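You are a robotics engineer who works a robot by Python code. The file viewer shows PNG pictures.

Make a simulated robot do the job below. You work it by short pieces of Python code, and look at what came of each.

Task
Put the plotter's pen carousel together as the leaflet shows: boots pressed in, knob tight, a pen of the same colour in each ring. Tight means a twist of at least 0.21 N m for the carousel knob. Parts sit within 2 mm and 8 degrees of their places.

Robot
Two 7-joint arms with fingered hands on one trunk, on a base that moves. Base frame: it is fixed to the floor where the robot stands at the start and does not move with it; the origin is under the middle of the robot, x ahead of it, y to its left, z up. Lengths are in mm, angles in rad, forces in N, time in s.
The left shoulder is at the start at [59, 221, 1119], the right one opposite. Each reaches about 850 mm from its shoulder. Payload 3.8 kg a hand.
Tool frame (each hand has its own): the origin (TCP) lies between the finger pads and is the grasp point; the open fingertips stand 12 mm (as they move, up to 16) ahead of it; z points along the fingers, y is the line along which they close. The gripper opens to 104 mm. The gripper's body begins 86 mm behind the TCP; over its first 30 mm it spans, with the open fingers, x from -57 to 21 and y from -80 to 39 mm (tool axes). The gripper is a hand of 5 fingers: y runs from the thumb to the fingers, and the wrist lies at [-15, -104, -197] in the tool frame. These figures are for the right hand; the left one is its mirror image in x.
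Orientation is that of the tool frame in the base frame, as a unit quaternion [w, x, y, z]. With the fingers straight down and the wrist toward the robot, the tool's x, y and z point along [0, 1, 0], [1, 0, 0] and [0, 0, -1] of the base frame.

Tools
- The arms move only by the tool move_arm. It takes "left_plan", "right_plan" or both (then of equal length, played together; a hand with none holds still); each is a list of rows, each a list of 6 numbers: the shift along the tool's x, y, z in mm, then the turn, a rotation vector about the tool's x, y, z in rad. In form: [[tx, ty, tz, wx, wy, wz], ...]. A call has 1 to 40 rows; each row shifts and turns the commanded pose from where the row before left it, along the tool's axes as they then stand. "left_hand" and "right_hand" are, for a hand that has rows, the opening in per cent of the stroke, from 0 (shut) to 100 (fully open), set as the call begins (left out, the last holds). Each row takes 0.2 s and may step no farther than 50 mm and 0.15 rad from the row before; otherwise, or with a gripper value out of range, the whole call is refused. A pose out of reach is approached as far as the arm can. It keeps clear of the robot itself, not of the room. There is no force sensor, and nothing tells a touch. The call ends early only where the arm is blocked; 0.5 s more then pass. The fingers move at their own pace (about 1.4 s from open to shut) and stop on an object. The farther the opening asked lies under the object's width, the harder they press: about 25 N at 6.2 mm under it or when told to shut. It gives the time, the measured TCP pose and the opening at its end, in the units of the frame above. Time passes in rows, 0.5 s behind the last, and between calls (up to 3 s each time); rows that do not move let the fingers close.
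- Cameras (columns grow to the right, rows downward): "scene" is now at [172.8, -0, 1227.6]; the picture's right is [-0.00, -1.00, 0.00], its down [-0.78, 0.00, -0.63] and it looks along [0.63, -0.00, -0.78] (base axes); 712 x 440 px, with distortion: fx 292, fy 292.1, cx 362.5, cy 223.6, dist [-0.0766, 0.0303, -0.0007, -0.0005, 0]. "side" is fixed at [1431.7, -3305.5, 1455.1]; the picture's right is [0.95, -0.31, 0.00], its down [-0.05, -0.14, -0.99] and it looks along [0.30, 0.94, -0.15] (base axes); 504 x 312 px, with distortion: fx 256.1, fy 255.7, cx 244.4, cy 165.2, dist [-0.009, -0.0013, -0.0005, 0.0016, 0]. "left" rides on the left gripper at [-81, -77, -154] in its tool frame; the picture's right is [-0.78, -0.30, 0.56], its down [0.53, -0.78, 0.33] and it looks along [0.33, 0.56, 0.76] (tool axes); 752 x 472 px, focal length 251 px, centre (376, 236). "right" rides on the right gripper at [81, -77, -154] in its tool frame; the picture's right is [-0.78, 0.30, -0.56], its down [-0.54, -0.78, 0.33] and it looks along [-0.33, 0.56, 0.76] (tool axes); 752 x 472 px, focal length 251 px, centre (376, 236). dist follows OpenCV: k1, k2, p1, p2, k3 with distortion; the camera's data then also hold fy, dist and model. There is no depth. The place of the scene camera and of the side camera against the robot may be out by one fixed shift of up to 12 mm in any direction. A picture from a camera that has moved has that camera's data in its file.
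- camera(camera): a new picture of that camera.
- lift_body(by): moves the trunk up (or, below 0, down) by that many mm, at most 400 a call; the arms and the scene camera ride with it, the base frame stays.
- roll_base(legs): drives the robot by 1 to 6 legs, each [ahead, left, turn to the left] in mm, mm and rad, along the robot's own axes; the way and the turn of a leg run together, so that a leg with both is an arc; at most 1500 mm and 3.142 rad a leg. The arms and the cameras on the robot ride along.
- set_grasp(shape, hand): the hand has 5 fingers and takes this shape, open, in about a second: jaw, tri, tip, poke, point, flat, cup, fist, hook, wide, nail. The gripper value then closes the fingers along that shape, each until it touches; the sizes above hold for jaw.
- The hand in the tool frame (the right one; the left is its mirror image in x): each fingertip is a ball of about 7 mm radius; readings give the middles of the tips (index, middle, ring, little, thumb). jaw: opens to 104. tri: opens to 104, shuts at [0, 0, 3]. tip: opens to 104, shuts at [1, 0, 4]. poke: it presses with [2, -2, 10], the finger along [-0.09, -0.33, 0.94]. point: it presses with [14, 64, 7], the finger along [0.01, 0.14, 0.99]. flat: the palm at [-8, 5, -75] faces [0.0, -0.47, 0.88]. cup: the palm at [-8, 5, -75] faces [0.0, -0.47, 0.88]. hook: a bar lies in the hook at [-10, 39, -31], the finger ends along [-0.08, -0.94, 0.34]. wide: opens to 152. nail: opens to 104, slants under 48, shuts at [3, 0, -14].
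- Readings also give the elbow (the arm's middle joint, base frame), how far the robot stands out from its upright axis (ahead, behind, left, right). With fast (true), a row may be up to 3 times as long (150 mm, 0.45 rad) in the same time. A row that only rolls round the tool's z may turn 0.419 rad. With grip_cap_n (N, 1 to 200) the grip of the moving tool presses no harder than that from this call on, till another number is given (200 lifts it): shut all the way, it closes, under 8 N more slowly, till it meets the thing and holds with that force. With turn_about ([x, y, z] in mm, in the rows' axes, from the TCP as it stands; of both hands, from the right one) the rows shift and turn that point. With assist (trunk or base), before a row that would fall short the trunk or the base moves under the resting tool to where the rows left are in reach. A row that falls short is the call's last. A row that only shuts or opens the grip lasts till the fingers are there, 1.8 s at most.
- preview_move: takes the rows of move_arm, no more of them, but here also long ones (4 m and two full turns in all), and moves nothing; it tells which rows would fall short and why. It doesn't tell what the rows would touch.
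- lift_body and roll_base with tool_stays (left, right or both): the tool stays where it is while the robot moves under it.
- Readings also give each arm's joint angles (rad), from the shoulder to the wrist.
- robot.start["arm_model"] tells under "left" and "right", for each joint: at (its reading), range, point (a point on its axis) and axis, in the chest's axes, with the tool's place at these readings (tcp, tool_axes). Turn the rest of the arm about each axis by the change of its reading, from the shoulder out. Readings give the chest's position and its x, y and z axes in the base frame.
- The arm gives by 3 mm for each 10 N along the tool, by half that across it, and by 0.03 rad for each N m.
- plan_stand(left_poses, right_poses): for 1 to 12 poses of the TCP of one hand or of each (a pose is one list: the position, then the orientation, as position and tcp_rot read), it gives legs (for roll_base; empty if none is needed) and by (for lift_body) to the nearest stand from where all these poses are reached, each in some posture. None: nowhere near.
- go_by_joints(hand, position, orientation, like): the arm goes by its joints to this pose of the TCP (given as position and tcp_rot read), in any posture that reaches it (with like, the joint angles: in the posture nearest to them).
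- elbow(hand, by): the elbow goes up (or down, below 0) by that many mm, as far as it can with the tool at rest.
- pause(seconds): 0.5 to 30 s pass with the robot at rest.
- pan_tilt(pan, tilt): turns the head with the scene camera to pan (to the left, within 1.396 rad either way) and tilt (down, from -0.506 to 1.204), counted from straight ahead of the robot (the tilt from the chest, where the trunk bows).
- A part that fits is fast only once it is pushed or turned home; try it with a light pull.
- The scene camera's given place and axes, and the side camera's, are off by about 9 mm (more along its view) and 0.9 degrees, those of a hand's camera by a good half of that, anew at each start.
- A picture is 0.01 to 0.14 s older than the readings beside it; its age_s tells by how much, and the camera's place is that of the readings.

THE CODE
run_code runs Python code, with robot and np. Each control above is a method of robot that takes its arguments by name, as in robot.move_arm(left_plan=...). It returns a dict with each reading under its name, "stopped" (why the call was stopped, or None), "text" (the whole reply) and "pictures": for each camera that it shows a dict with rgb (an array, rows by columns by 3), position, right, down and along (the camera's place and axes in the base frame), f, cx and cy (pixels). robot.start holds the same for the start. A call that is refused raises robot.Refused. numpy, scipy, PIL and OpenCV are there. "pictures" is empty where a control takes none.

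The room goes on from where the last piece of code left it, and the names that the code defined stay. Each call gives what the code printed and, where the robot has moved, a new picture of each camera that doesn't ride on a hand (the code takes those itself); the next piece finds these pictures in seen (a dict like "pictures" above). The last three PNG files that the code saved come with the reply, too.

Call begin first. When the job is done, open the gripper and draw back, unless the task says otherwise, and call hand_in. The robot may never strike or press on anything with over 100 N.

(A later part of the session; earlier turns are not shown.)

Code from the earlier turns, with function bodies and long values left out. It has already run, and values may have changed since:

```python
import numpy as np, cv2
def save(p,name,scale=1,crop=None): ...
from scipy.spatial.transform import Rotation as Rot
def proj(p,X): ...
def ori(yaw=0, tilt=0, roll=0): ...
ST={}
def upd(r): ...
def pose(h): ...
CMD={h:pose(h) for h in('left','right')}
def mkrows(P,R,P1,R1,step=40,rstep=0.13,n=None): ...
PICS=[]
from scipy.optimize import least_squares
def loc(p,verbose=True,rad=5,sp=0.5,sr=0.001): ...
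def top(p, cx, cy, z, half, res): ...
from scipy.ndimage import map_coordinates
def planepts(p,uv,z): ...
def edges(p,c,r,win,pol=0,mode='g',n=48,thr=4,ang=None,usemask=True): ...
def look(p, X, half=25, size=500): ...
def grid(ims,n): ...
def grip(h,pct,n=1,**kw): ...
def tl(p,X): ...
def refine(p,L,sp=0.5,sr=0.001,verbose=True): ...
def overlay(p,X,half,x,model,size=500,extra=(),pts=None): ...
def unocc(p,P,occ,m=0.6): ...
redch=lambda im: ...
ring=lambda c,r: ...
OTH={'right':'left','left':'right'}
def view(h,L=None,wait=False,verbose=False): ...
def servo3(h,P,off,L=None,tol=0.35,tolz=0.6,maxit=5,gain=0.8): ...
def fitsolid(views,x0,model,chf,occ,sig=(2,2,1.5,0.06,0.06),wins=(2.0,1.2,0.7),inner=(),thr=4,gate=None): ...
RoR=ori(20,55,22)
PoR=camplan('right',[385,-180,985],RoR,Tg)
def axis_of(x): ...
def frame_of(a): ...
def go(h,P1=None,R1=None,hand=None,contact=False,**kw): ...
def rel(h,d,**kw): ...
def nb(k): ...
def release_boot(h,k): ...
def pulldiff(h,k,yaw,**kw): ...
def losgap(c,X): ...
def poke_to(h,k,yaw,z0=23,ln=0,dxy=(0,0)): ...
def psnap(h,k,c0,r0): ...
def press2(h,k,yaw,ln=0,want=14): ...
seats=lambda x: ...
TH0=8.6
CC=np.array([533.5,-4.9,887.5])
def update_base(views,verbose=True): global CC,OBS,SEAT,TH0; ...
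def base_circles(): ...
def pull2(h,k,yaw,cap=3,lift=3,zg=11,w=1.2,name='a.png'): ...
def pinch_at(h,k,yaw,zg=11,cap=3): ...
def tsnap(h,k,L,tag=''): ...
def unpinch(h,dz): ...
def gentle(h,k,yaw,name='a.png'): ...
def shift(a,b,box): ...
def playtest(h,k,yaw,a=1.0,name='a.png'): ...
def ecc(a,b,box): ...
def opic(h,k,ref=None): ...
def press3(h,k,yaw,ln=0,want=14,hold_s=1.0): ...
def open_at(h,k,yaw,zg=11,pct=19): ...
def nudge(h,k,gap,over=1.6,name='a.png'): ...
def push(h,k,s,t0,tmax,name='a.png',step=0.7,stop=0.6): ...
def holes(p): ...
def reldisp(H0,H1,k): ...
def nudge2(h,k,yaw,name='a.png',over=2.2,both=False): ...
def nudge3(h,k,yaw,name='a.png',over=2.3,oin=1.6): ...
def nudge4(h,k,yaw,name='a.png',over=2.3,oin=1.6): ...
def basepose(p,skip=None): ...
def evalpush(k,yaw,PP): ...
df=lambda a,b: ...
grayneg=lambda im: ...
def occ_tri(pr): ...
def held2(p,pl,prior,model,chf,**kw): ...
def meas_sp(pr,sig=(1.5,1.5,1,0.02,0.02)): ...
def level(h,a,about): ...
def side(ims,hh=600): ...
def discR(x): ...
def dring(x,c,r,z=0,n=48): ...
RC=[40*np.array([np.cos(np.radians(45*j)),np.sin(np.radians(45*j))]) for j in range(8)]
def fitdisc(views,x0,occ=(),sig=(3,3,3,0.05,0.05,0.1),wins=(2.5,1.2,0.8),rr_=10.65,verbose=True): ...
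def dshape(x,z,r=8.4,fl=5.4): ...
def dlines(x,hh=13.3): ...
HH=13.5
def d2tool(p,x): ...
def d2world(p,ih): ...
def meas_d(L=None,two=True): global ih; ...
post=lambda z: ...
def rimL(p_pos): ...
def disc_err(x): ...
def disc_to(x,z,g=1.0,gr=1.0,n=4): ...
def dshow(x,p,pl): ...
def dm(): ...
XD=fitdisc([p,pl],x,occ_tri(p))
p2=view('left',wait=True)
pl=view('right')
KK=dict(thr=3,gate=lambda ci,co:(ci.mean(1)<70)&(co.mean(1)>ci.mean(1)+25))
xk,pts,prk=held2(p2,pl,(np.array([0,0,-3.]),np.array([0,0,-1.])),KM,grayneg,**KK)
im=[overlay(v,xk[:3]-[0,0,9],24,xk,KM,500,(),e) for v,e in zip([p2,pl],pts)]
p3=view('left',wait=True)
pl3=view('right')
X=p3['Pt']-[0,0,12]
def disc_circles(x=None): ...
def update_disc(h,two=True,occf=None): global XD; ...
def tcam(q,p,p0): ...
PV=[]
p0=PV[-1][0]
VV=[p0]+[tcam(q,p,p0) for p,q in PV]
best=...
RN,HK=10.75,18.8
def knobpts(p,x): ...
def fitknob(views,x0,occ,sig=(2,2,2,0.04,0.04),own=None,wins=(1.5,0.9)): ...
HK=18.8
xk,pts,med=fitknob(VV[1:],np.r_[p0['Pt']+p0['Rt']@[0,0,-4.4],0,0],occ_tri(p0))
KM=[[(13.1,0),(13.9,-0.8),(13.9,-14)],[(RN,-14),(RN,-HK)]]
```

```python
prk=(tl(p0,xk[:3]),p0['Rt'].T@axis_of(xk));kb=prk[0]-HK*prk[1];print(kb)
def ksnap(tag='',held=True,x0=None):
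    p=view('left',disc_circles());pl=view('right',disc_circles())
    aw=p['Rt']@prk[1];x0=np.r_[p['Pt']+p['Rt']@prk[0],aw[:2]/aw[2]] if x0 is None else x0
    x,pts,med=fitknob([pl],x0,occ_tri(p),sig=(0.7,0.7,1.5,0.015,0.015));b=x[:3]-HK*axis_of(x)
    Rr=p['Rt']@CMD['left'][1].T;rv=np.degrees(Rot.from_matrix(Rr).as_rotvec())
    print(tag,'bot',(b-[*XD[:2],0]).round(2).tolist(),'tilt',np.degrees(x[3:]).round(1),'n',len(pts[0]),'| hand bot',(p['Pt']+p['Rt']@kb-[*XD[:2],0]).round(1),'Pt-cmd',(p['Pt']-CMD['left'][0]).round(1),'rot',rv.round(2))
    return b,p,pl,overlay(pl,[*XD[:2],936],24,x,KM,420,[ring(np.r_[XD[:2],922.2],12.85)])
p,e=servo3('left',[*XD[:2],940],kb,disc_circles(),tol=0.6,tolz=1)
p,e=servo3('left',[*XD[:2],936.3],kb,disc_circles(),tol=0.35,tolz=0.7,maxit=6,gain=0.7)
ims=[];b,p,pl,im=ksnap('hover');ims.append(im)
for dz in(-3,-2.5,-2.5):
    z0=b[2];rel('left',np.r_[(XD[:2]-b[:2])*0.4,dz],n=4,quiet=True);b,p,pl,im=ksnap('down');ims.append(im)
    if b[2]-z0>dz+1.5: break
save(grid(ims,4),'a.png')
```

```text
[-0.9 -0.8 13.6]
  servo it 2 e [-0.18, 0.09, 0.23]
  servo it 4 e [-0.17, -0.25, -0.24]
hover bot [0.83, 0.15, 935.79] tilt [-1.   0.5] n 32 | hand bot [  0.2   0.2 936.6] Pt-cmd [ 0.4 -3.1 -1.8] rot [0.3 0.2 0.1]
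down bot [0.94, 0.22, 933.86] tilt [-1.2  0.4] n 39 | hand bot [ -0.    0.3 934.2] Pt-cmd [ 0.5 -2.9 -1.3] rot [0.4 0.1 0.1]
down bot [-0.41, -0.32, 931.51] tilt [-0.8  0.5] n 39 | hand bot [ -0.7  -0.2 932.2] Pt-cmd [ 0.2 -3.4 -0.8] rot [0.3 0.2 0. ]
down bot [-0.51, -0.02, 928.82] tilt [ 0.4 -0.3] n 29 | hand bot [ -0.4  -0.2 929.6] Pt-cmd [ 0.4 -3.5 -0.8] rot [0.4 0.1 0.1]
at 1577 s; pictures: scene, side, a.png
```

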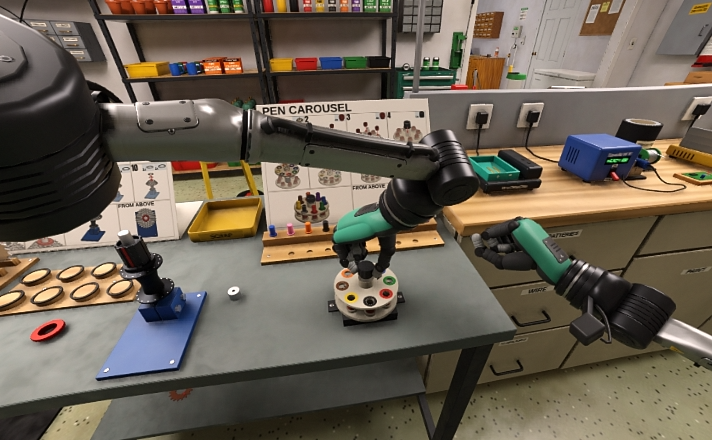

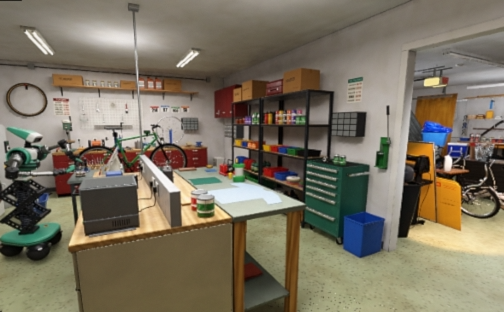

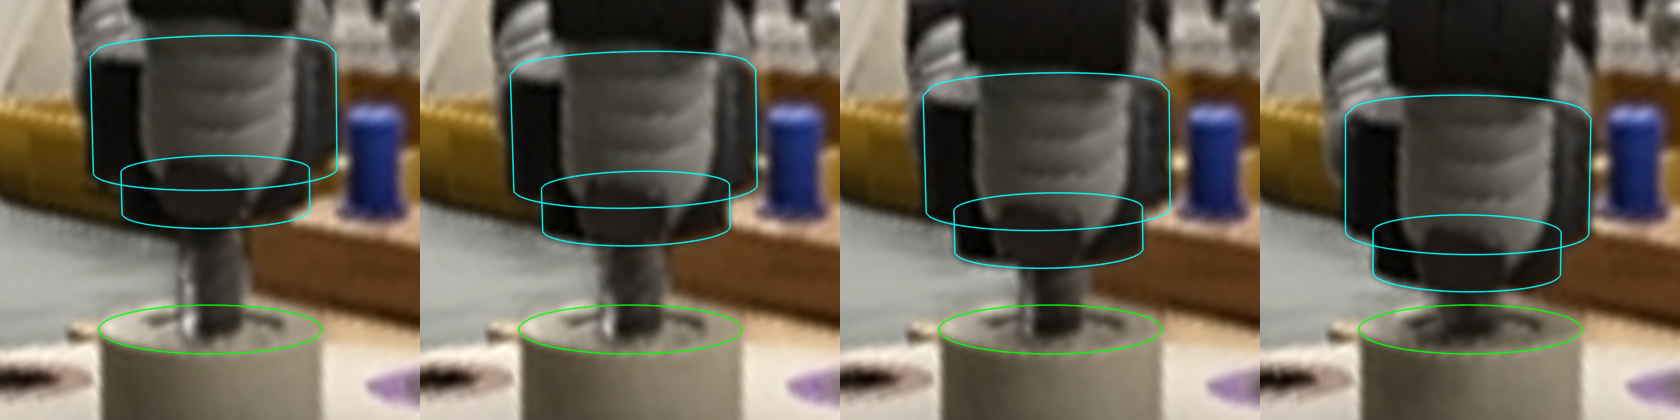

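```python
ims=[]
for dz in(-2,-2,-2):
    z0=b[2];rel('left',np.r_[(XD[:2]-b[:2])*0.3,dz],n=4,quiet=True);b,p,pl,im=ksnap('down');ims.append(im)
    if b[2]-z0>dz+1.2: break
save(grid(ims,len(ims)),'a.png')
```

```text
down bot [0.03, -0.14, 927.29] tilt [0. 0.] n 30 | hand bot [ -0.   -0.1 927.8] Pt-cmd [ 0.6 -3.4 -0.7] rot [0.4 0.1 0.1]
down bot [0.07, 0.05, 927.25] tilt [ 0.4 -0.2] n 27 | hand bot [ -0.1   0.  926.8] Pt-cmd [ 0.5 -3.4  0.4] rot [0.4 0.2 0.1]
at 1580 s; pictures: scene, side, a.png
```

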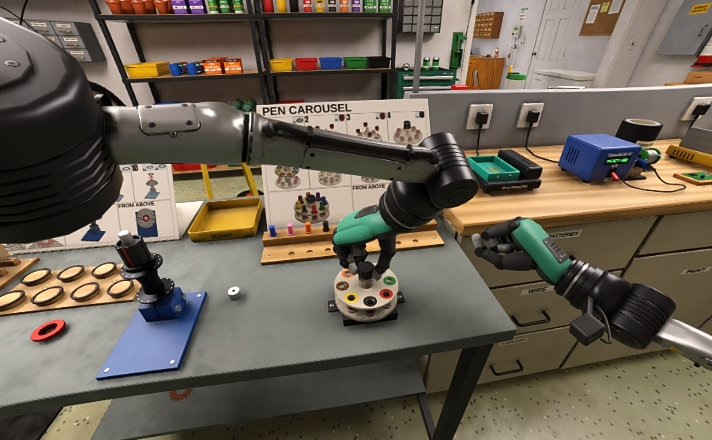

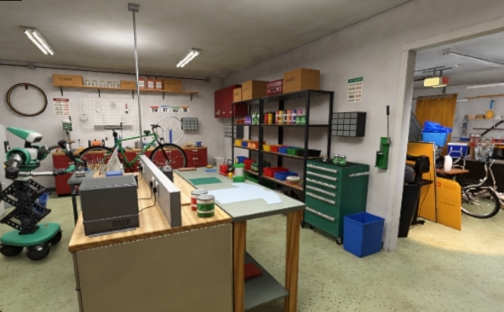

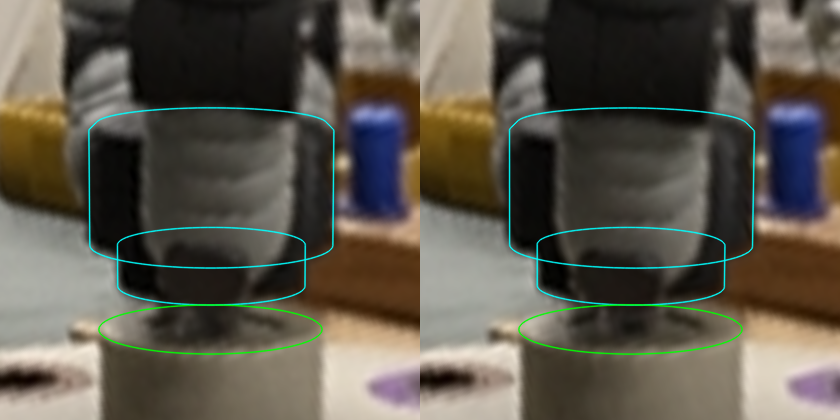

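```python
ER=np.array([p['Pt']-[CC[0],CC[1],962] for p,q in PV]);print(ER)
def serr(y):
    return np.array([np.polyval(np.polyfit([-35,10,60],ER[:,i],2),y) for i in range(3)])
def kpose(y,zb,bias): 
    R=ori(y,0);return np.r_[XD[:2],zb]-R@kb-serr(y)-bias,R
zb=926.3
bias=np.r_[XD[:2],zb]-ori(60,0)@kb-serr(60)-CMD['left'][0];print('bias',bias)
ims=[]
for y in(45,25,5,-15,-35):
    P,R=kpose(y,zb,bias);go('left',P,R,quiet=True,n=4);b,p,pl,im=ksnap('y %d'%y);ims.append(im)
    zb=min(zb,b[2]-0.9)
save(grid(ims[:4],4),'a.png');save(ims[-1],'b.png');print(ST['left_fingertips'],ST['left_joint angles'])
```

```text
[[ 1.8 -3.8 -1.2]
 [ 1.5 -3.3 -1.7]
 [ 0.  -2.9 -1.1]]
bias [ 0.5 -0.4  1. ]
y 45 bot [-0.2, -0.28, 927.11] tilt [-0.5  0.3] n 32 | hand bot [ -0.7   0.  926.5] Pt-cmd [ 0.4 -3.4 -0.3] rot [ 0.3 -0.3  0.1]
y 25 bot [-0.26, -0.22, 927.14] tilt [-0.   0.3] n 42 | hand bot [ -0.8   0.1 926.5] Pt-cmd [ 0.9 -3.5 -0.4] rot [ 0.  -0.2  0. ]
y 5 bot [0.0, 0.1, 927.14] tilt [-0.  -0.1] n 50 | hand bot [ -0.9   0.5 926.4] Pt-cmd [ 1.2 -3.3 -0.6] rot [ 0.3 -0.2  0.4]
y -15 bot [0.18, 0.31, 926.94] tilt [-0.1 -0.2] n 60 | hand bot [ -0.6   0.8 926.1] Pt-cmd [ 1.6 -3.3 -0.7] rot [ 0.5 -0.3  0.3]
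y -35 bot [0.19, 0.17, 927.02] tilt [-0.6 -0.4] n 58 | hand bot [ -0.9   0.5 926.1] Pt-cmd [ 1.4 -3.8 -0.2] rot [ 0.3 -0.4  0.4]
[[-9.0, 17.8, 4.1], [9.1, 17.2, 2.8], [25.0, -4.4, -65.8], [36.9, -6.2, -71.7], [0.9, -18.5, 2.8]] [2.147, 0.559, -1.97, 1.84, 1.391, -0.806, 0.803]
at 1586 s; pictures: scene, side, a.png, b.png
```

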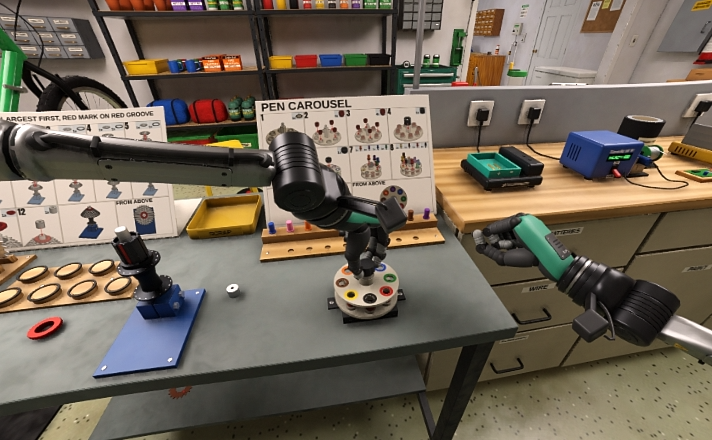

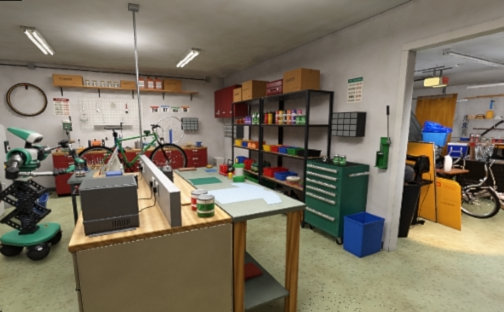

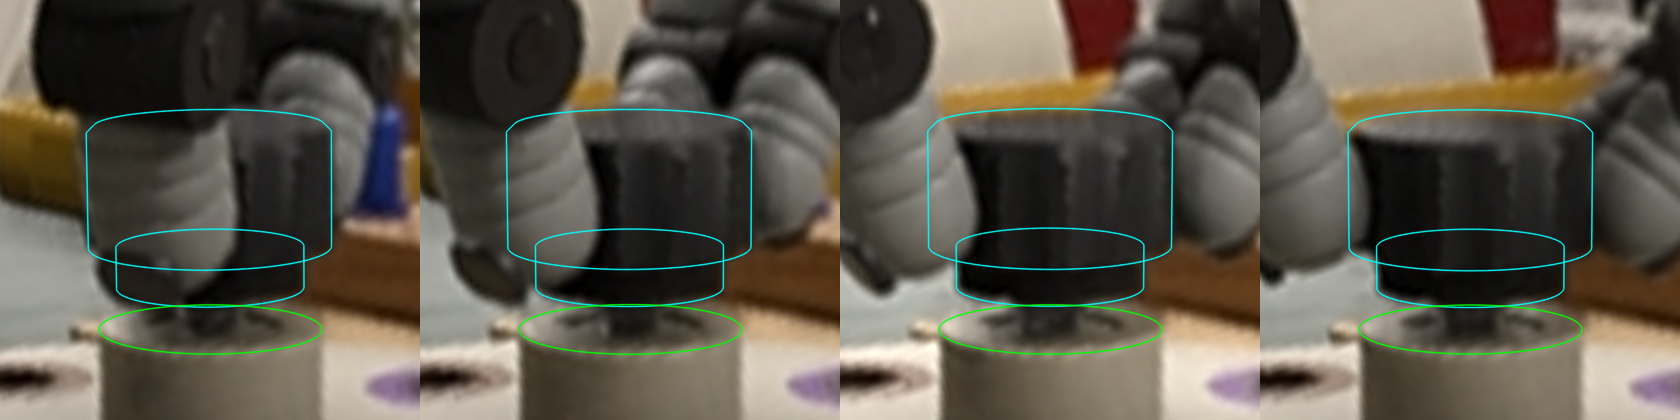

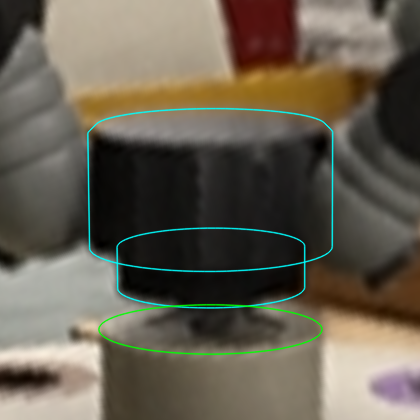

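```python
def kpath(y0,y1,z0,z1,dy=8,hand=None,**kw):
    n=max(1,int(np.ceil(abs(y1-y0)/dy)));P,R=CMD['left'];rows=[]
    for t in np.linspace(0,1,n+1)[1:]:
        P1,R1=kpose(y0+(y1-y0)*t,z0+(z1-z0)*t,bias);rows+=mkrows(P,R,P1,R1,40,0.149,1);P,R=P1,R1
    a=dict(left_plan=rows)
    if hand is not None: a['left_hand']=float(hand)
    r=upd(robot.move_arm(**a,**kw));CMD['left']=(P,R)
    if r['stopped'] or np.linalg.norm(pose('left')[0]-P)>7:
        print(r['text'][:500]);CMD['left']=pose('left');raise RuntimeError('stopped')
def kfree(tag=''):
    pl=view('right',disc_circles())
    x,pts,med=fitknob([pl],np.r_[XD[:2],ZK+HK,0,0],[],sig=(0.3,0.3,1.5,0.01,0.01));b=x[:3]-HK*axis_of(x)
    print(tag,'free knob bot',(b-[*XD[:2],0]).round(2).tolist(),'tilt',np.degrees(x[3:]).round(1),'n',len(pts[0]),round(med,2))
    return b[2],overlay(pl,[*XD[:2],932],24,None,None,420,[ring(np.r_[XD[:2],922.2],12.85)])
Y0,Y1=62,-46
def stroke(cap=8,pre=0.5,adv=0.35,ycur=Y1):
    global ZK
    kpath(ycur,Y0,ZK+0.3,ZK+0.3)
    grip('left',0,grip_cap_n=cap);upd(robot.pause(seconds=0.5))
    kpath(Y0,Y1,ZK-pre,ZK-pre-adv)
    b,p,pl,im=ksnap('  end');print('     tips',[ST['left_fingertips'][i] for i in(0,1,4)])
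    grip('left',38);z,im2=kfree();ZK=z
    return im2
ZK=927.0
grip('left',38);ZK,im=kfree();ims=[im]
bias=bias+[-0.5,0.3,0]*np.ones(3)
ims.append(stroke(ycur=-35))
for i in range(2): ims.append(stroke())
save(grid(ims,4),'a.png')
```

```text
free knob bot [0.15, -0.01, 927.06] tilt [-0.3 -0. ] n 58 0.15
  end bot [-0.04, -0.6, 922.49] tilt [-0.1 -0.1] n 21 | hand bot [ -1.2   0.2 924.4] Pt-cmd [ 0.6 -3.9 -1.9] rot [ 0.1 -0.2  0.3]
     tips [[-8.8, 17.3, 4.3], [9.4, 17.5, 4.1], [1.5, -19.1, 3.1]]
 free knob bot [0.08, 0.04, 926.71] tilt [-0.2 -0. ] n 60 0.14
  end bot [-0.08, -0.17, 926.42] tilt [-0.7 -0.6] n 54 | hand bot [  0.   -0.8 925.1] Pt-cmd [ 1.7 -4.9 -0.8] rot [ 0.3 -0.5  0.8]
     tips [[-9.5, 15.4, 5.1], [7.9, 17.1, 4.5], [0.7, -20.2, 2.9]]
 free knob bot [0.08, 0.07, 926.33] tilt [-0.3 -0.1] n 59 0.15
  end bot [-0.14, 0.07, 922.33] tilt [ 0.2 -0.4] n 24 | hand bot [ -0.7   0.5 923.7] Pt-cmd [ 1.1 -3.7 -1.8] rot [ 0.3 -0.3  0.1]
     tips [[-7.6, 17.9, 4.5], [9.1, 16.9, 3.7], [0.7, -19.2, 3.5]]
 free knob bot [0.03, 0.06, 925.95] tilt [-0.2 -0.1] n 60 0.15
at 1618 s; pictures: scene, side, a.png
```

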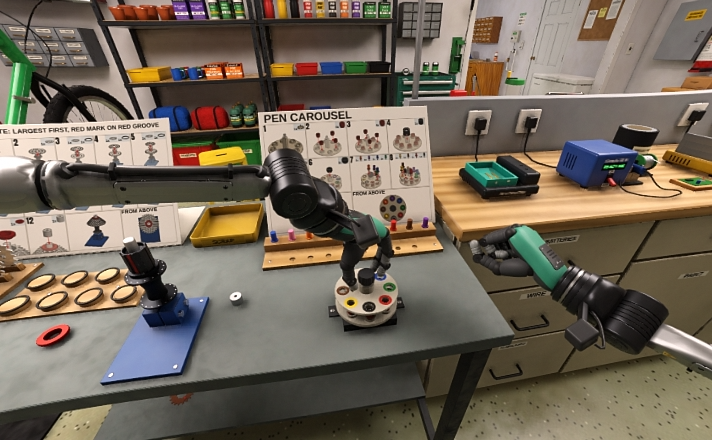

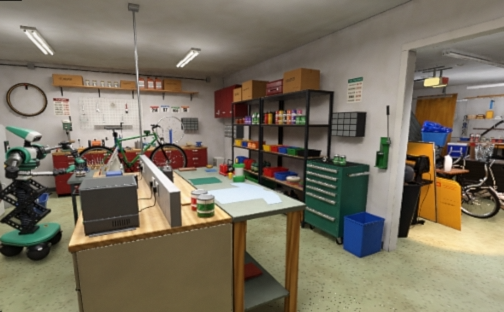

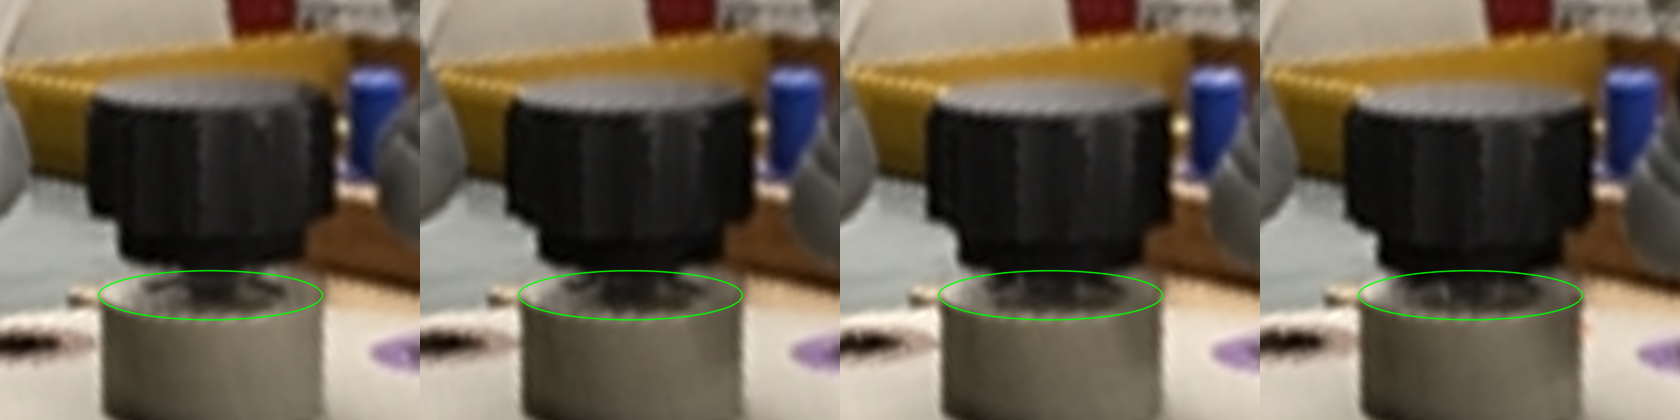

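```python
def stroke(cap=8,pre=0.0,adv=0.37,ycur=Y1,up=0.6):
    global ZK
    kpath(ycur,Y0,ZK+up+0.3,ZK+up+0.3)
    grip('left',0,grip_cap_n=cap);upd(robot.pause(seconds=0.5))
    kpath(Y0,Y1,ZK+up-pre,ZK+up-pre-adv)
    p=view('left',disc_circles());rv=np.degrees(Rot.from_matrix(p['Rt']@CMD['left'][1].T).as_rotvec())
    print('   hand bot',(p['Pt']+p['Rt']@kb-[*XD[:2],0]).round(1),'rot',rv.round(2),'tips',[ST['left_fingertips'][i] for i in(0,1,4)])
    grip('left',38);z,im2=kfree();ZK=z
    return im2
ims=[]
for i in range(9):
    z0=ZK;ims.append(stroke())
    if ZK<922.9 or z0-ZK<0.2: break
save(grid(ims[-4:],4),'a.png')
```

```text
hand bot [  0.    0.  924.9] rot [ 0.1 -0.5  0.1] tips [[-9.1, 17.2, 3.9], [8.8, 16.0, 4.2], [-0.1, -20.1, 2.4]]
 free knob bot [0.07, -0.05, 925.61] tilt [-0.2  0.1] n 59 0.09
   hand bot [ -0.1   0.6 925.3] rot [ 0.3 -0.2  0.2] tips [[-8.6, 18.4, 3.7], [7.4, 16.4, 4.0], [-0.3, -18.7, 2.5]]
 free knob bot [0.11, -0.08, 925.14] tilt [-0.2  0.1] n 62 0.14
   hand bot [ -1.    0.7 923.6] rot [ 0.3 -0.3  0.3] tips [[-9.0, 18.2, 4.3], [8.9, 18.2, 3.8], [0.5, -18.2, 3.2]]
 free knob bot [0.26, -0.11, 924.91] tilt [-0.2  0. ] n 61 0.1
   hand bot [ -0.2  -0.1 922.8] rot [ 0.2 -0.3  0.2] tips [[-8.2, 17.8, 4.3], [8.6, 17.4, 2.8], [-0.1, -19.1, 2.9]]
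 free knob bot [0.24, -0.09, 924.49] tilt [-0.3  0. ] n 47 0.07
   hand bot [ -0.2   0.1 923.3] rot [ 0.1 -0.3  0.1] tips [[-8.5, 17.2, 4.3], [8.3, 16.3, 3.2], [0.0, -19.1, 3.4]]
 free knob bot [0.29, -0.15, 924.05] tilt [-0.3  0.1] n 38 0.14
   hand bot [ -0.5   0.3 922.4] rot [ 0.  -0.4  0.7] tips [[-8.8, 18.1, 4.3], [8.8, 16.9, 3.2], [0.2, -19.1, 3.1]]
 free knob bot [0.06, -0.34, 923.37] tilt [0.2 0.4] n 62 0.32
   hand bot [ -0.8  -0.3 922.4] rot [ 0.1 -0.2 -0. ] tips [[-10.0, 17.3, 3.9], [8.8, 17.0, 3.1], [-0.5, -18.9, 2.4]]
 free knob bot [0.03, -0.43, 922.92] tilt [0.4 0.5] n 62 0.39
   hand bot [ -1.3  -0.4 922.6] rot [ 0.2 -0.3  0.2] tips [[-9.8, 16.7, 3.7], [9.6, 15.3, 4.1], [-0.6, -20.0, 2.9]]
 free knob bot [0.17, -0.38, 922.7] tilt [0.2 0.4] n 62 0.18
at 1700 s; pictures: scene, side, a.png
```

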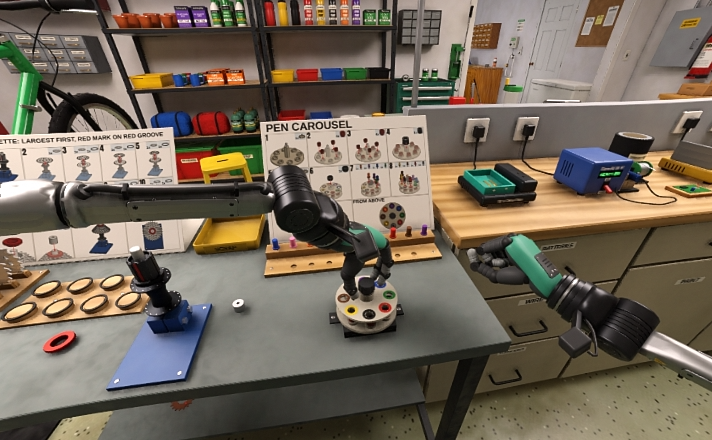

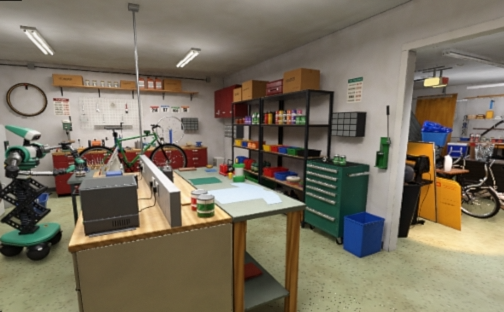

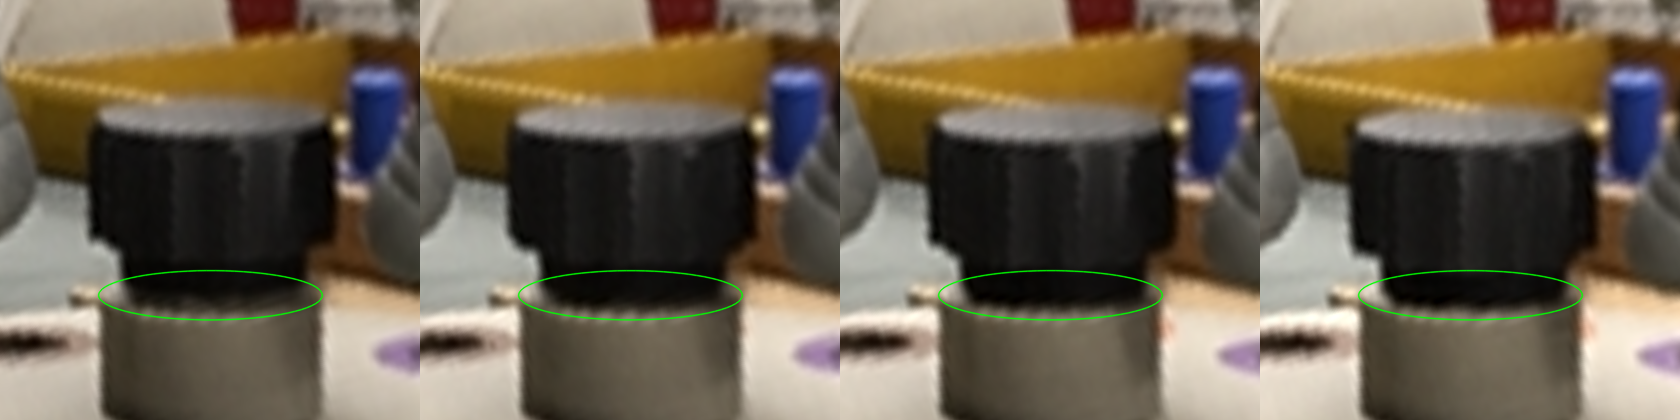

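```python
def ribstrip(pl,zt):
    # unwrap the knob's side as seen by the watcher, and its lower rim
    d=pl['position'][:2]-XD[:2];a0=np.arctan2(d[1],d[0]);t=a0+np.radians(np.linspace(-80,80,321));z=zt-np.linspace(-2,17,58)
    P=np.stack([XD[0]+13.6*np.cos(t)[None]+0*z[:,None],XD[1]+13.6*np.sin(t)[None]+0*z[:,None],z[:,None]+0*t[None]],-1)
    uv=proj(pl,P.reshape(-1,3));f=pl['rgb'].astype(np.float32)
    im=np.stack([map_coordinates(f[...,k],[uv[:,1],uv[:,0]],order=3) for k in range(3)],1).reshape(58,321,3)
    return np.clip(im*2.6,0,255).astype(np.uint8)
def klog(y):
    p=view('left',disc_circles());pl=view('right');rv=np.degrees(Rot.from_matrix(p['Rt']@CMD['left'][1].T).as_rotvec())
    rr_=np.degrees(Rot.from_matrix(pose('left')[1]@CMD['left'][1].T).as_rotvec())
    xd=fitdisc([pl],XD,occ_tri(p),sig=(1,1,0.3,0.005,0.005,0.05),verbose=False);ft=np.array(ST['left_fingertips'])
    print('y%4d'%y,'lag %.2f read %.2f'%(rv[2],rr_[2]),'disc az %.2f'%np.degrees(xd[5]),'z %.1f'%xd[2],'hand',(p['Pt']+p['Rt']@kb-[*XD[:2],0]).round(1),'tips',ft[0].round(1),ft[1].round(1),ft[4].round(1))
    return p,refine(pl,disc_circles(xd),verbose=False)
def stroke2(cap,ys,ycur,up=1.2):
    kpath(ycur,ys[0],ZK+up,ZK+up)
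    grip('left',0,grip_cap_n=cap);upd(robot.pause(seconds=0.5));S=[klog(ys[0])]
    for a,b_ in zip(ys[:-1],ys[1:]):
        kpath(a,b_,ZK+up-0.3,ZK+up-0.3,dy=5);S.append(klog(b_))
    return S
S=stroke2(8,[62,35,8,-19,-46],Y1);grip('left',38);z,im=kfree();ZK=min(ZK,z)
S2=stroke2(8,[62,44,26,8,-10,-28,-46],Y1);grip('left',38);z,im2=kfree();ZK=min(ZK,z)
save(np.hstack([np.vstack([cv2.resize(ribstrip(pl,ZK+HK),None,fx=2,fy=1.5) for p,pl in SS]+[np.zeros((87,642,3),np.uint8)]*(7-len(SS))) for SS in(S,S2)]),'a.png')
save(grid([im,im2]+[top(p,*XD[:2],ZK+HK,21,0.1)[:420,:420] for p,pl in S2[-2:]],4),'b.png')
```

```text
y  62 lag -0.18 read -0.35 disc az -175.02 z 908.7 hand [ -0.9  -0.9 923.1] tips [-8.9 18.4  3.6] [ 9.1 15.8  4.5] [ -1.1 -19.7   3.1]
y  35 lag 0.25 read 0.08 disc az -175.92 z 909.1 hand [ -1.4   0.7 922.2] tips [-8.9 18.4  3.6] [ 9.1 15.8  4.5] [ -0.6 -20.6   2.1]
y   8 lag 0.17 read 0.03 disc az -175.63 z 909.2 hand [ -0.8   0.7 921.8] tips [-9.4 17.9  3.7] [ 9.1 15.8  4.5] [  0.4 -20.6   2.6]
y -19 lag 0.31 read 0.20 disc az -175.97 z 909.3 hand [ -0.9   0.4 921.9] tips [-9.4 17.9  3.7] [ 9.1 15.8  4.5] [  0.4 -20.6   2.6]
y -46 lag 0.39 read -0.06 disc az -176.26 z 909.3 hand [ -1.2   0.4 921.8] tips [-9.4 17.9  3.7] [ 9.1 15.8  4.5] [ -0.6 -20.    1.9]
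 free knob bot [0.01, -0.1, 922.55] tilt [-0.   0.2] n 61 0.15
y  62 lag -0.18 read -0.24 disc az -176.02 z 908.6 hand [ -1.6   0.9 922. ] tips [-8.5 18.1  4.2] [ 9.4 16.2  4.4] [  0.6 -19.    3.2]
y  44 lag 0.34 read 0.10 disc az -177.23 z 909.1 hand [ -3.3   1.8 922.2] tips [-8.2 19.1  4.2] [ 9.4 16.2  4.4] [ -1.5 -19.4   3.6]
y  26 lag 0.56 read 0.24 disc az -177.78 z 909.3 hand [ -2.2   2.1 922.7] tips [-8.2 19.1  4.2] [ 9.4 16.2  4.4] [ -1.4 -19.7   2.2]
y   8 lag 0.32 read 0.28 disc az -178.11 z 909.2 hand [ -1.2   1.5 921.4] tips [-9.6 19.6  4.4] [ 8.1 14.9  3.1] [ -1.4 -19.7   2.2]
y -10 lag 0.53 read 0.43 disc az -177.82 z 909.6 hand [ -1.4   2.6 922. ] tips [-9.6 19.6  4.4] [ 8.9 14.3  3.5] [  1.5 -17.4   1.9]
y -28 lag 0.47 read 0.42 disc az -173.20 z 909.3 hand [ -0.5   2.3 924.3] tips [-9.6 19.6  4.4] [ 9.3 11.6  2. ] [  2.1 -17.6   2.1]
y -46 lag 0.38 read 0.05 disc az -174.04 z 908.7 hand [ -1.1   0.8 923.8] tips [-9.6 19.6  4.4] [ 9.5 12.8  2.4] [ -0.1 -17.9   1.8]
 free knob bot [0.08, -0.16, 922.4] tilt [0.1 0.2] n 61 0.12
at 1727 s; pictures: scene, side, a.png, b.png
```

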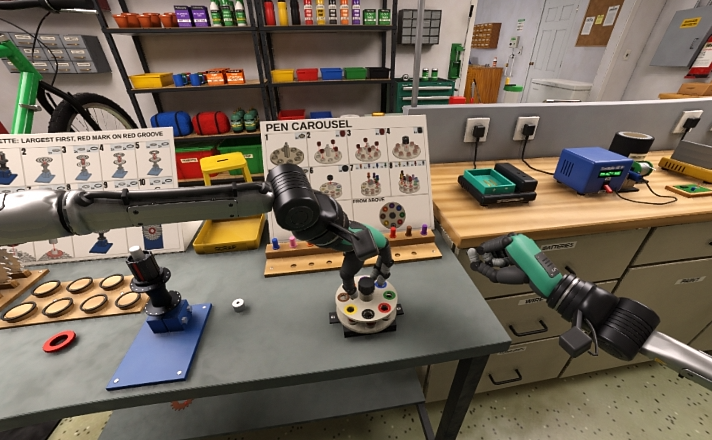

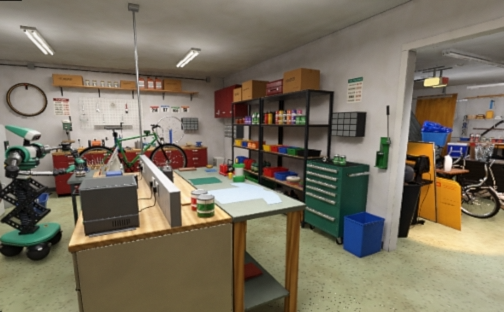

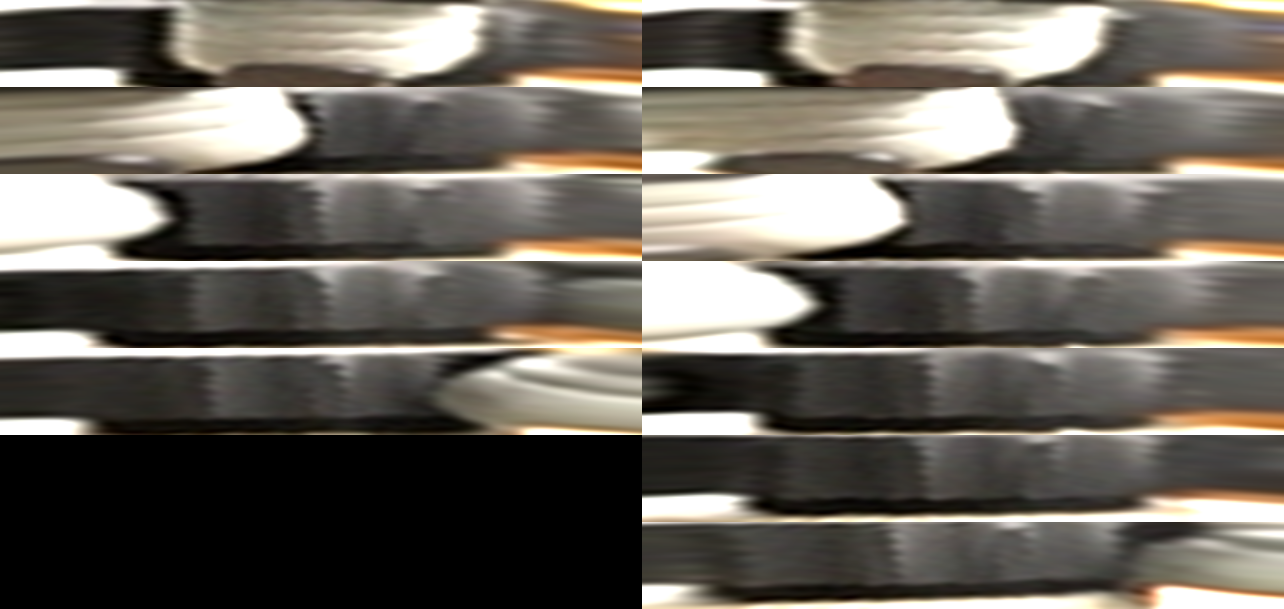

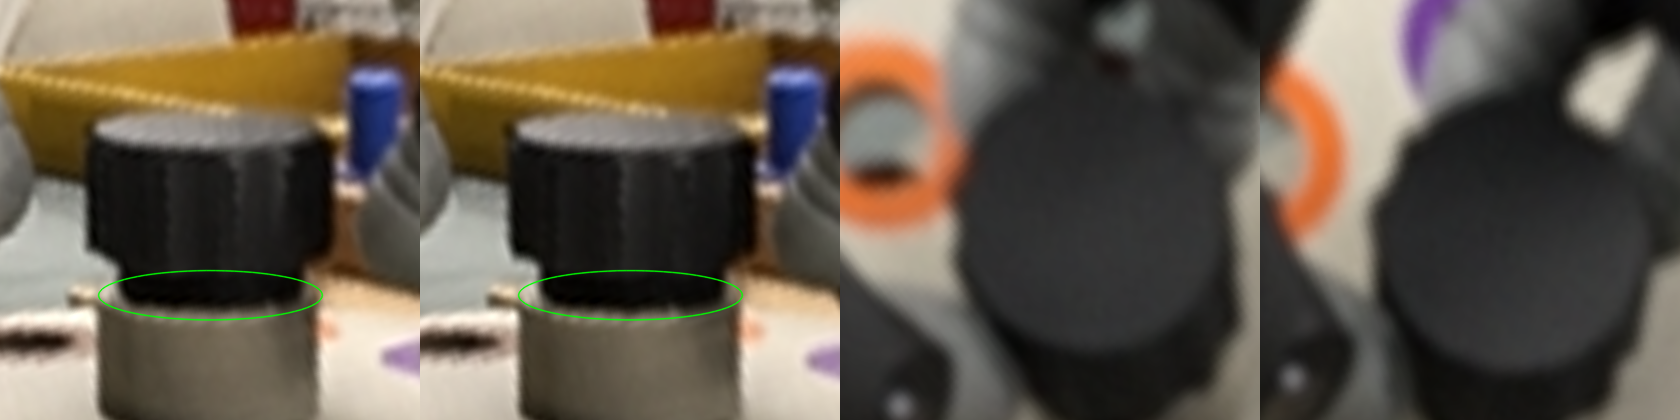

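```python
rel('left',[0,0,25],n=4,quiet=True);go('left',[CC[0]+10,CC[1]+30,1000],ori(10,0),quiet=True)
def base_from_side(pl,verbose=True):
    # base heading from the boots seen under the disc
    out=[];x=np.array([CC[0],CC[1],TH0])
    for win in(3,1.2):
        S=seats(x);M=[];ch=redch(pl['rgb'].astype(np.float32))
        for k in range(8):
            d=pl['position']-S[k];dh=d[:2]/np.linalg.norm(d[:2])
            if dh@(S[k,:2]-x[:2])<15: continue
            s=np.r_[-dh[1],dh[0],0]
            for sg in(1,-1):
                for z in(1.5,2.5,3.5,4.5):
                    t=np.linspace(-win-.6,win+.6,41);P=S[k]+[0,0,z]+sg*s*(7.2+t)[:,None];uv=proj(pl,P);v=map_coordinates(ch,[uv[:,1],uv[:,0]],order=3);g=-np.gradient(v,t);j=g.argmax()
                    if 1<j<39 and g[j]>6: M.append((k,sg,P[j],s))
        e=planepts(pl,edges(pl,[x[0],x[1],882.2],54,1.5,pol=-1,n=96,usemask=False,thr=5),882.2)[:,:2]
        f=lambda y:np.r_[[(P-seats(y)[k])[:2]@s[:2]-sg*y[3] for k,sg,P,s in M],0.3*(y[:2]-XD[:2])/0.3,0.3*(np.linalg.norm(e-y[:2],axis=1)-54)]
        r=least_squares(f,np.r_[x,7.2],loss='cauchy',f_scale=0.3);x=r.x[:3]
    if verbose: print('  base(side)',r.x.round(2).tolist(),'n',len(M),sorted({m[0] for m in M}))
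    return x
p=view('left',wait=True);pl=view('right')
for a0 in(-172,-177): xd=fitdisc([p,pl],np.r_[XD[:5],np.radians(a0)],occ_tri(p),sig=(1,1,0.3,0.005,0.005,0.1),wins=(3.5,2,1.2,0.8))
XD=xd;xb=base_from_side(pl);print('disc-base',np.degrees(XD[5])+180-xb[2])
save(side([overlay(p,XD[:3],62,None,None,700,dlines(XD,HH)),overlay(pl,XD[:3]-[0,0,5],60,None,None,700,[ring(seats(xb)[k]+[0,0,0.2],7.2) for k in(4,5,6)])],750),'a.png')
```

```text
disc [532.36, -4.83, 908.59] tilt [-0.11, -0.07] az -177.18 n [224, 103] dr [-0.22, 0.1] med 0.12
  disc [532.36, -4.83, 908.59] tilt [-0.11, -0.07] az -177.18 n [224, 103] dr [-0.21, 0.1] med 0.12
  base(side) [532.42, -5.22, 8.29, 7.34] n 24 [4, 5, 6]
disc-base -5.467642291755057
at 1731 s; pictures: scene, side, a.png
```

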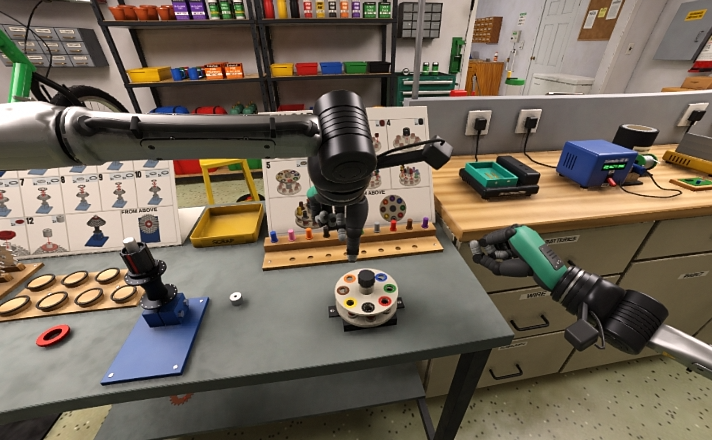

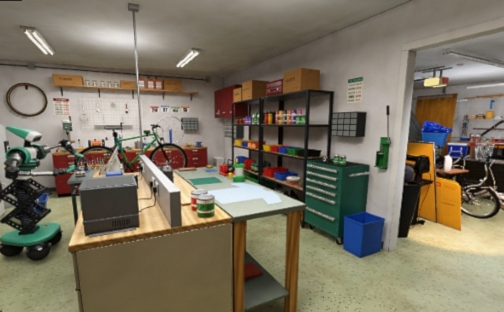

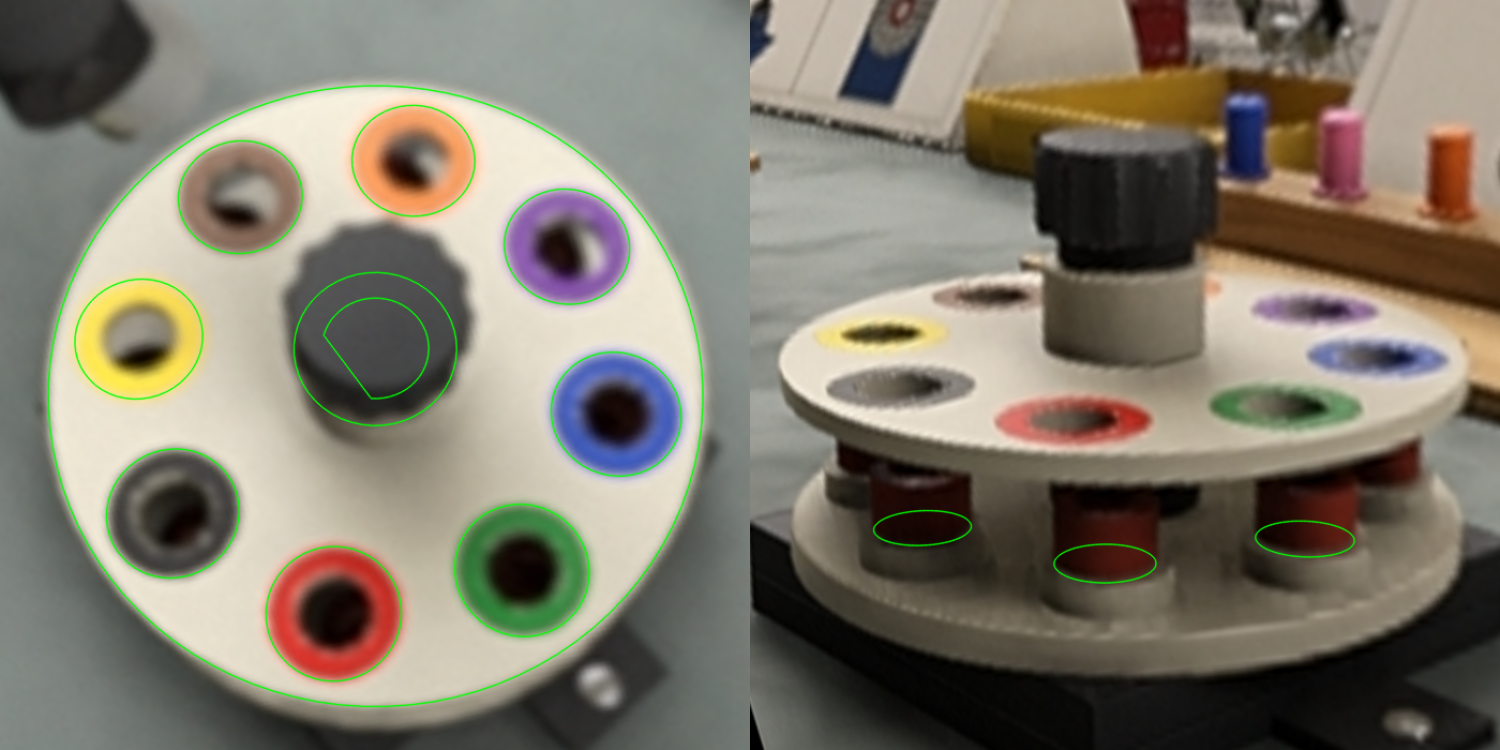

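```python
PR=[(i,p) for i,p in enumerate(PICS) if p['cam']=='right' and p['state']['time_s']>1569];print(len(PR))
xx=np.r_[XD[:5],np.radians(-171.9)]
for i,p in PR:
    t=p['state']['time_s']
    if t<1700 and i%2 and t<1600: continue
    q=loc(p,verbose=False);xx=fitdisc([q],np.r_[XD[:5],xx[5]],[],sig=(1,1,0.3,0.005,0.005,0.1),wins=(3,1.5,0.8),verbose=False);xb=base_from_side(q,verbose=False)
    R_=Rot.from_quat(np.roll(p['state']['left_tcp_rot'],-1)).as_matrix()
    print('t %.0f'%t,'yaw %.0f'%np.degrees(np.arctan2(R_[1,1],R_[0,1])),'open %.0f'%p['state']['left_opening'],'disc %.2f base %.2f diff %.2f'%(np.degrees(xx[5])+180,xb[2],np.degrees(xx[5])+180-xb[2]),'z %.2f'%xx[2],np.degrees(xx[3:5]).round(1))
```

```text
42
t 1588 yaw -35 open 39 disc 7.41 base 7.93 diff -0.52 z 908.61 [-0. -0.]
t 1596 yaw -46 open 22 disc 7.19 base 7.99 diff -0.80 z 908.62 [-0. -0.]
t 1606 yaw -46 open 18 disc 6.98 base 8.17 diff -1.19 z 908.56 [-0.1 -0. ]
t 1607 yaw -46 open 39 disc 6.84 base 8.24 diff -1.39 z 908.69 [-0.  0.]
t 1616 yaw -46 open 22 disc 5.26 base 7.48 diff -2.23 z 908.68 [ 0.  -0.2]
t 1618 yaw -46 open 39 disc 5.30 base 7.49 diff -2.19 z 908.70 [-0.  0.]
t 1628 yaw -46 open 40 disc 6.08 base 8.06 diff -1.98 z 908.72 [-0.1  0. ]
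t 1638 yaw -46 open 38 disc 5.53 base 7.54 diff -2.00 z 908.74 [-0.1  0. ]
t 1648 yaw -46 open 40 disc 5.88 base 7.57 diff -1.69 z 908.72 [-0.  0.]
t 1659 yaw -46 open 40 disc 6.08 base 7.64 diff -1.56 z 908.75 [-0.  0.]
t 1669 yaw -46 open 38 disc 6.59 base 8.19 diff -1.60 z 908.72 [-0.   0.1]
t 1679 yaw -46 open 39 disc 6.43 base 8.33 diff -1.91 z 908.76 [-0.  0.]
t 1689 yaw -46 open 38 disc 5.03 base 8.33 diff -3.29 z 908.77 [ 0. -0.]
t 1700 yaw -46 open 39 disc 5.08 base 8.26 diff -3.18 z 908.70 [-0. -0.]
t 1705 yaw 62 open 23 disc 4.95 base 8.39 diff -3.44 z 908.70 [-0.1 -0.1]
t 1706 yaw 35 open 20 disc 4.06 base 7.27 diff -3.21 z 909.10 [ 0.  -0.7]
t 1708 yaw 8 open 21 disc 4.33 base 7.85 diff -3.52 z 909.22 [ 0.  -0.7]
t 1710 yaw -19 open 20 disc 3.97 base 7.98 diff -4.00 z 909.37 [ 0.  -1.1]
t 1711 yaw -46 open 22 disc 3.65 base 8.00 diff -4.35 z 909.38 [ 0.1 -1.3]
t 1713 yaw -46 open 41 disc 3.65 base 7.87 diff -4.23 z 908.55 [-0.1 -0. ]
t 1718 yaw 62 open 24 disc 3.96 base 8.40 diff -4.44 z 908.61 [-0.1 -0. ]
t 1720 yaw 44 open 23 disc 2.76 base 7.65 diff -4.89 z 909.15 [0.5 0.1]
t 1721 yaw 26 open 24 disc 2.18 base 7.29 diff -5.10 z 909.37 [ 0.8 -0.1]
t 1722 yaw 8 open 25 disc 1.84 base 7.27 diff -5.43 z 909.27 [ 0.8 -0.4]
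t 1723 yaw -10 open 24 disc 1.64 base 7.33 diff -5.70 z 909.81 [ 1.3 -1. ]
t 1724 yaw -28 open 23 disc 1.95 base 7.92 diff -5.97 z 909.08 [ 0.3 -0.2]
t 1725 yaw -46 open 22 disc 1.94 base 7.45 diff -5.50 z 909.19 [-0. -0.]
t 1727 yaw -46 open 40 disc 2.76 base 8.27 diff -5.51 z 908.62 [-0.  0.]
t 1731 yaw 10 open 39 disc 2.83 base 8.29 diff -5.46 z 908.60 [-0.1 -0. ]
at 1731 s; pictures: none, as the robot has not moved
```

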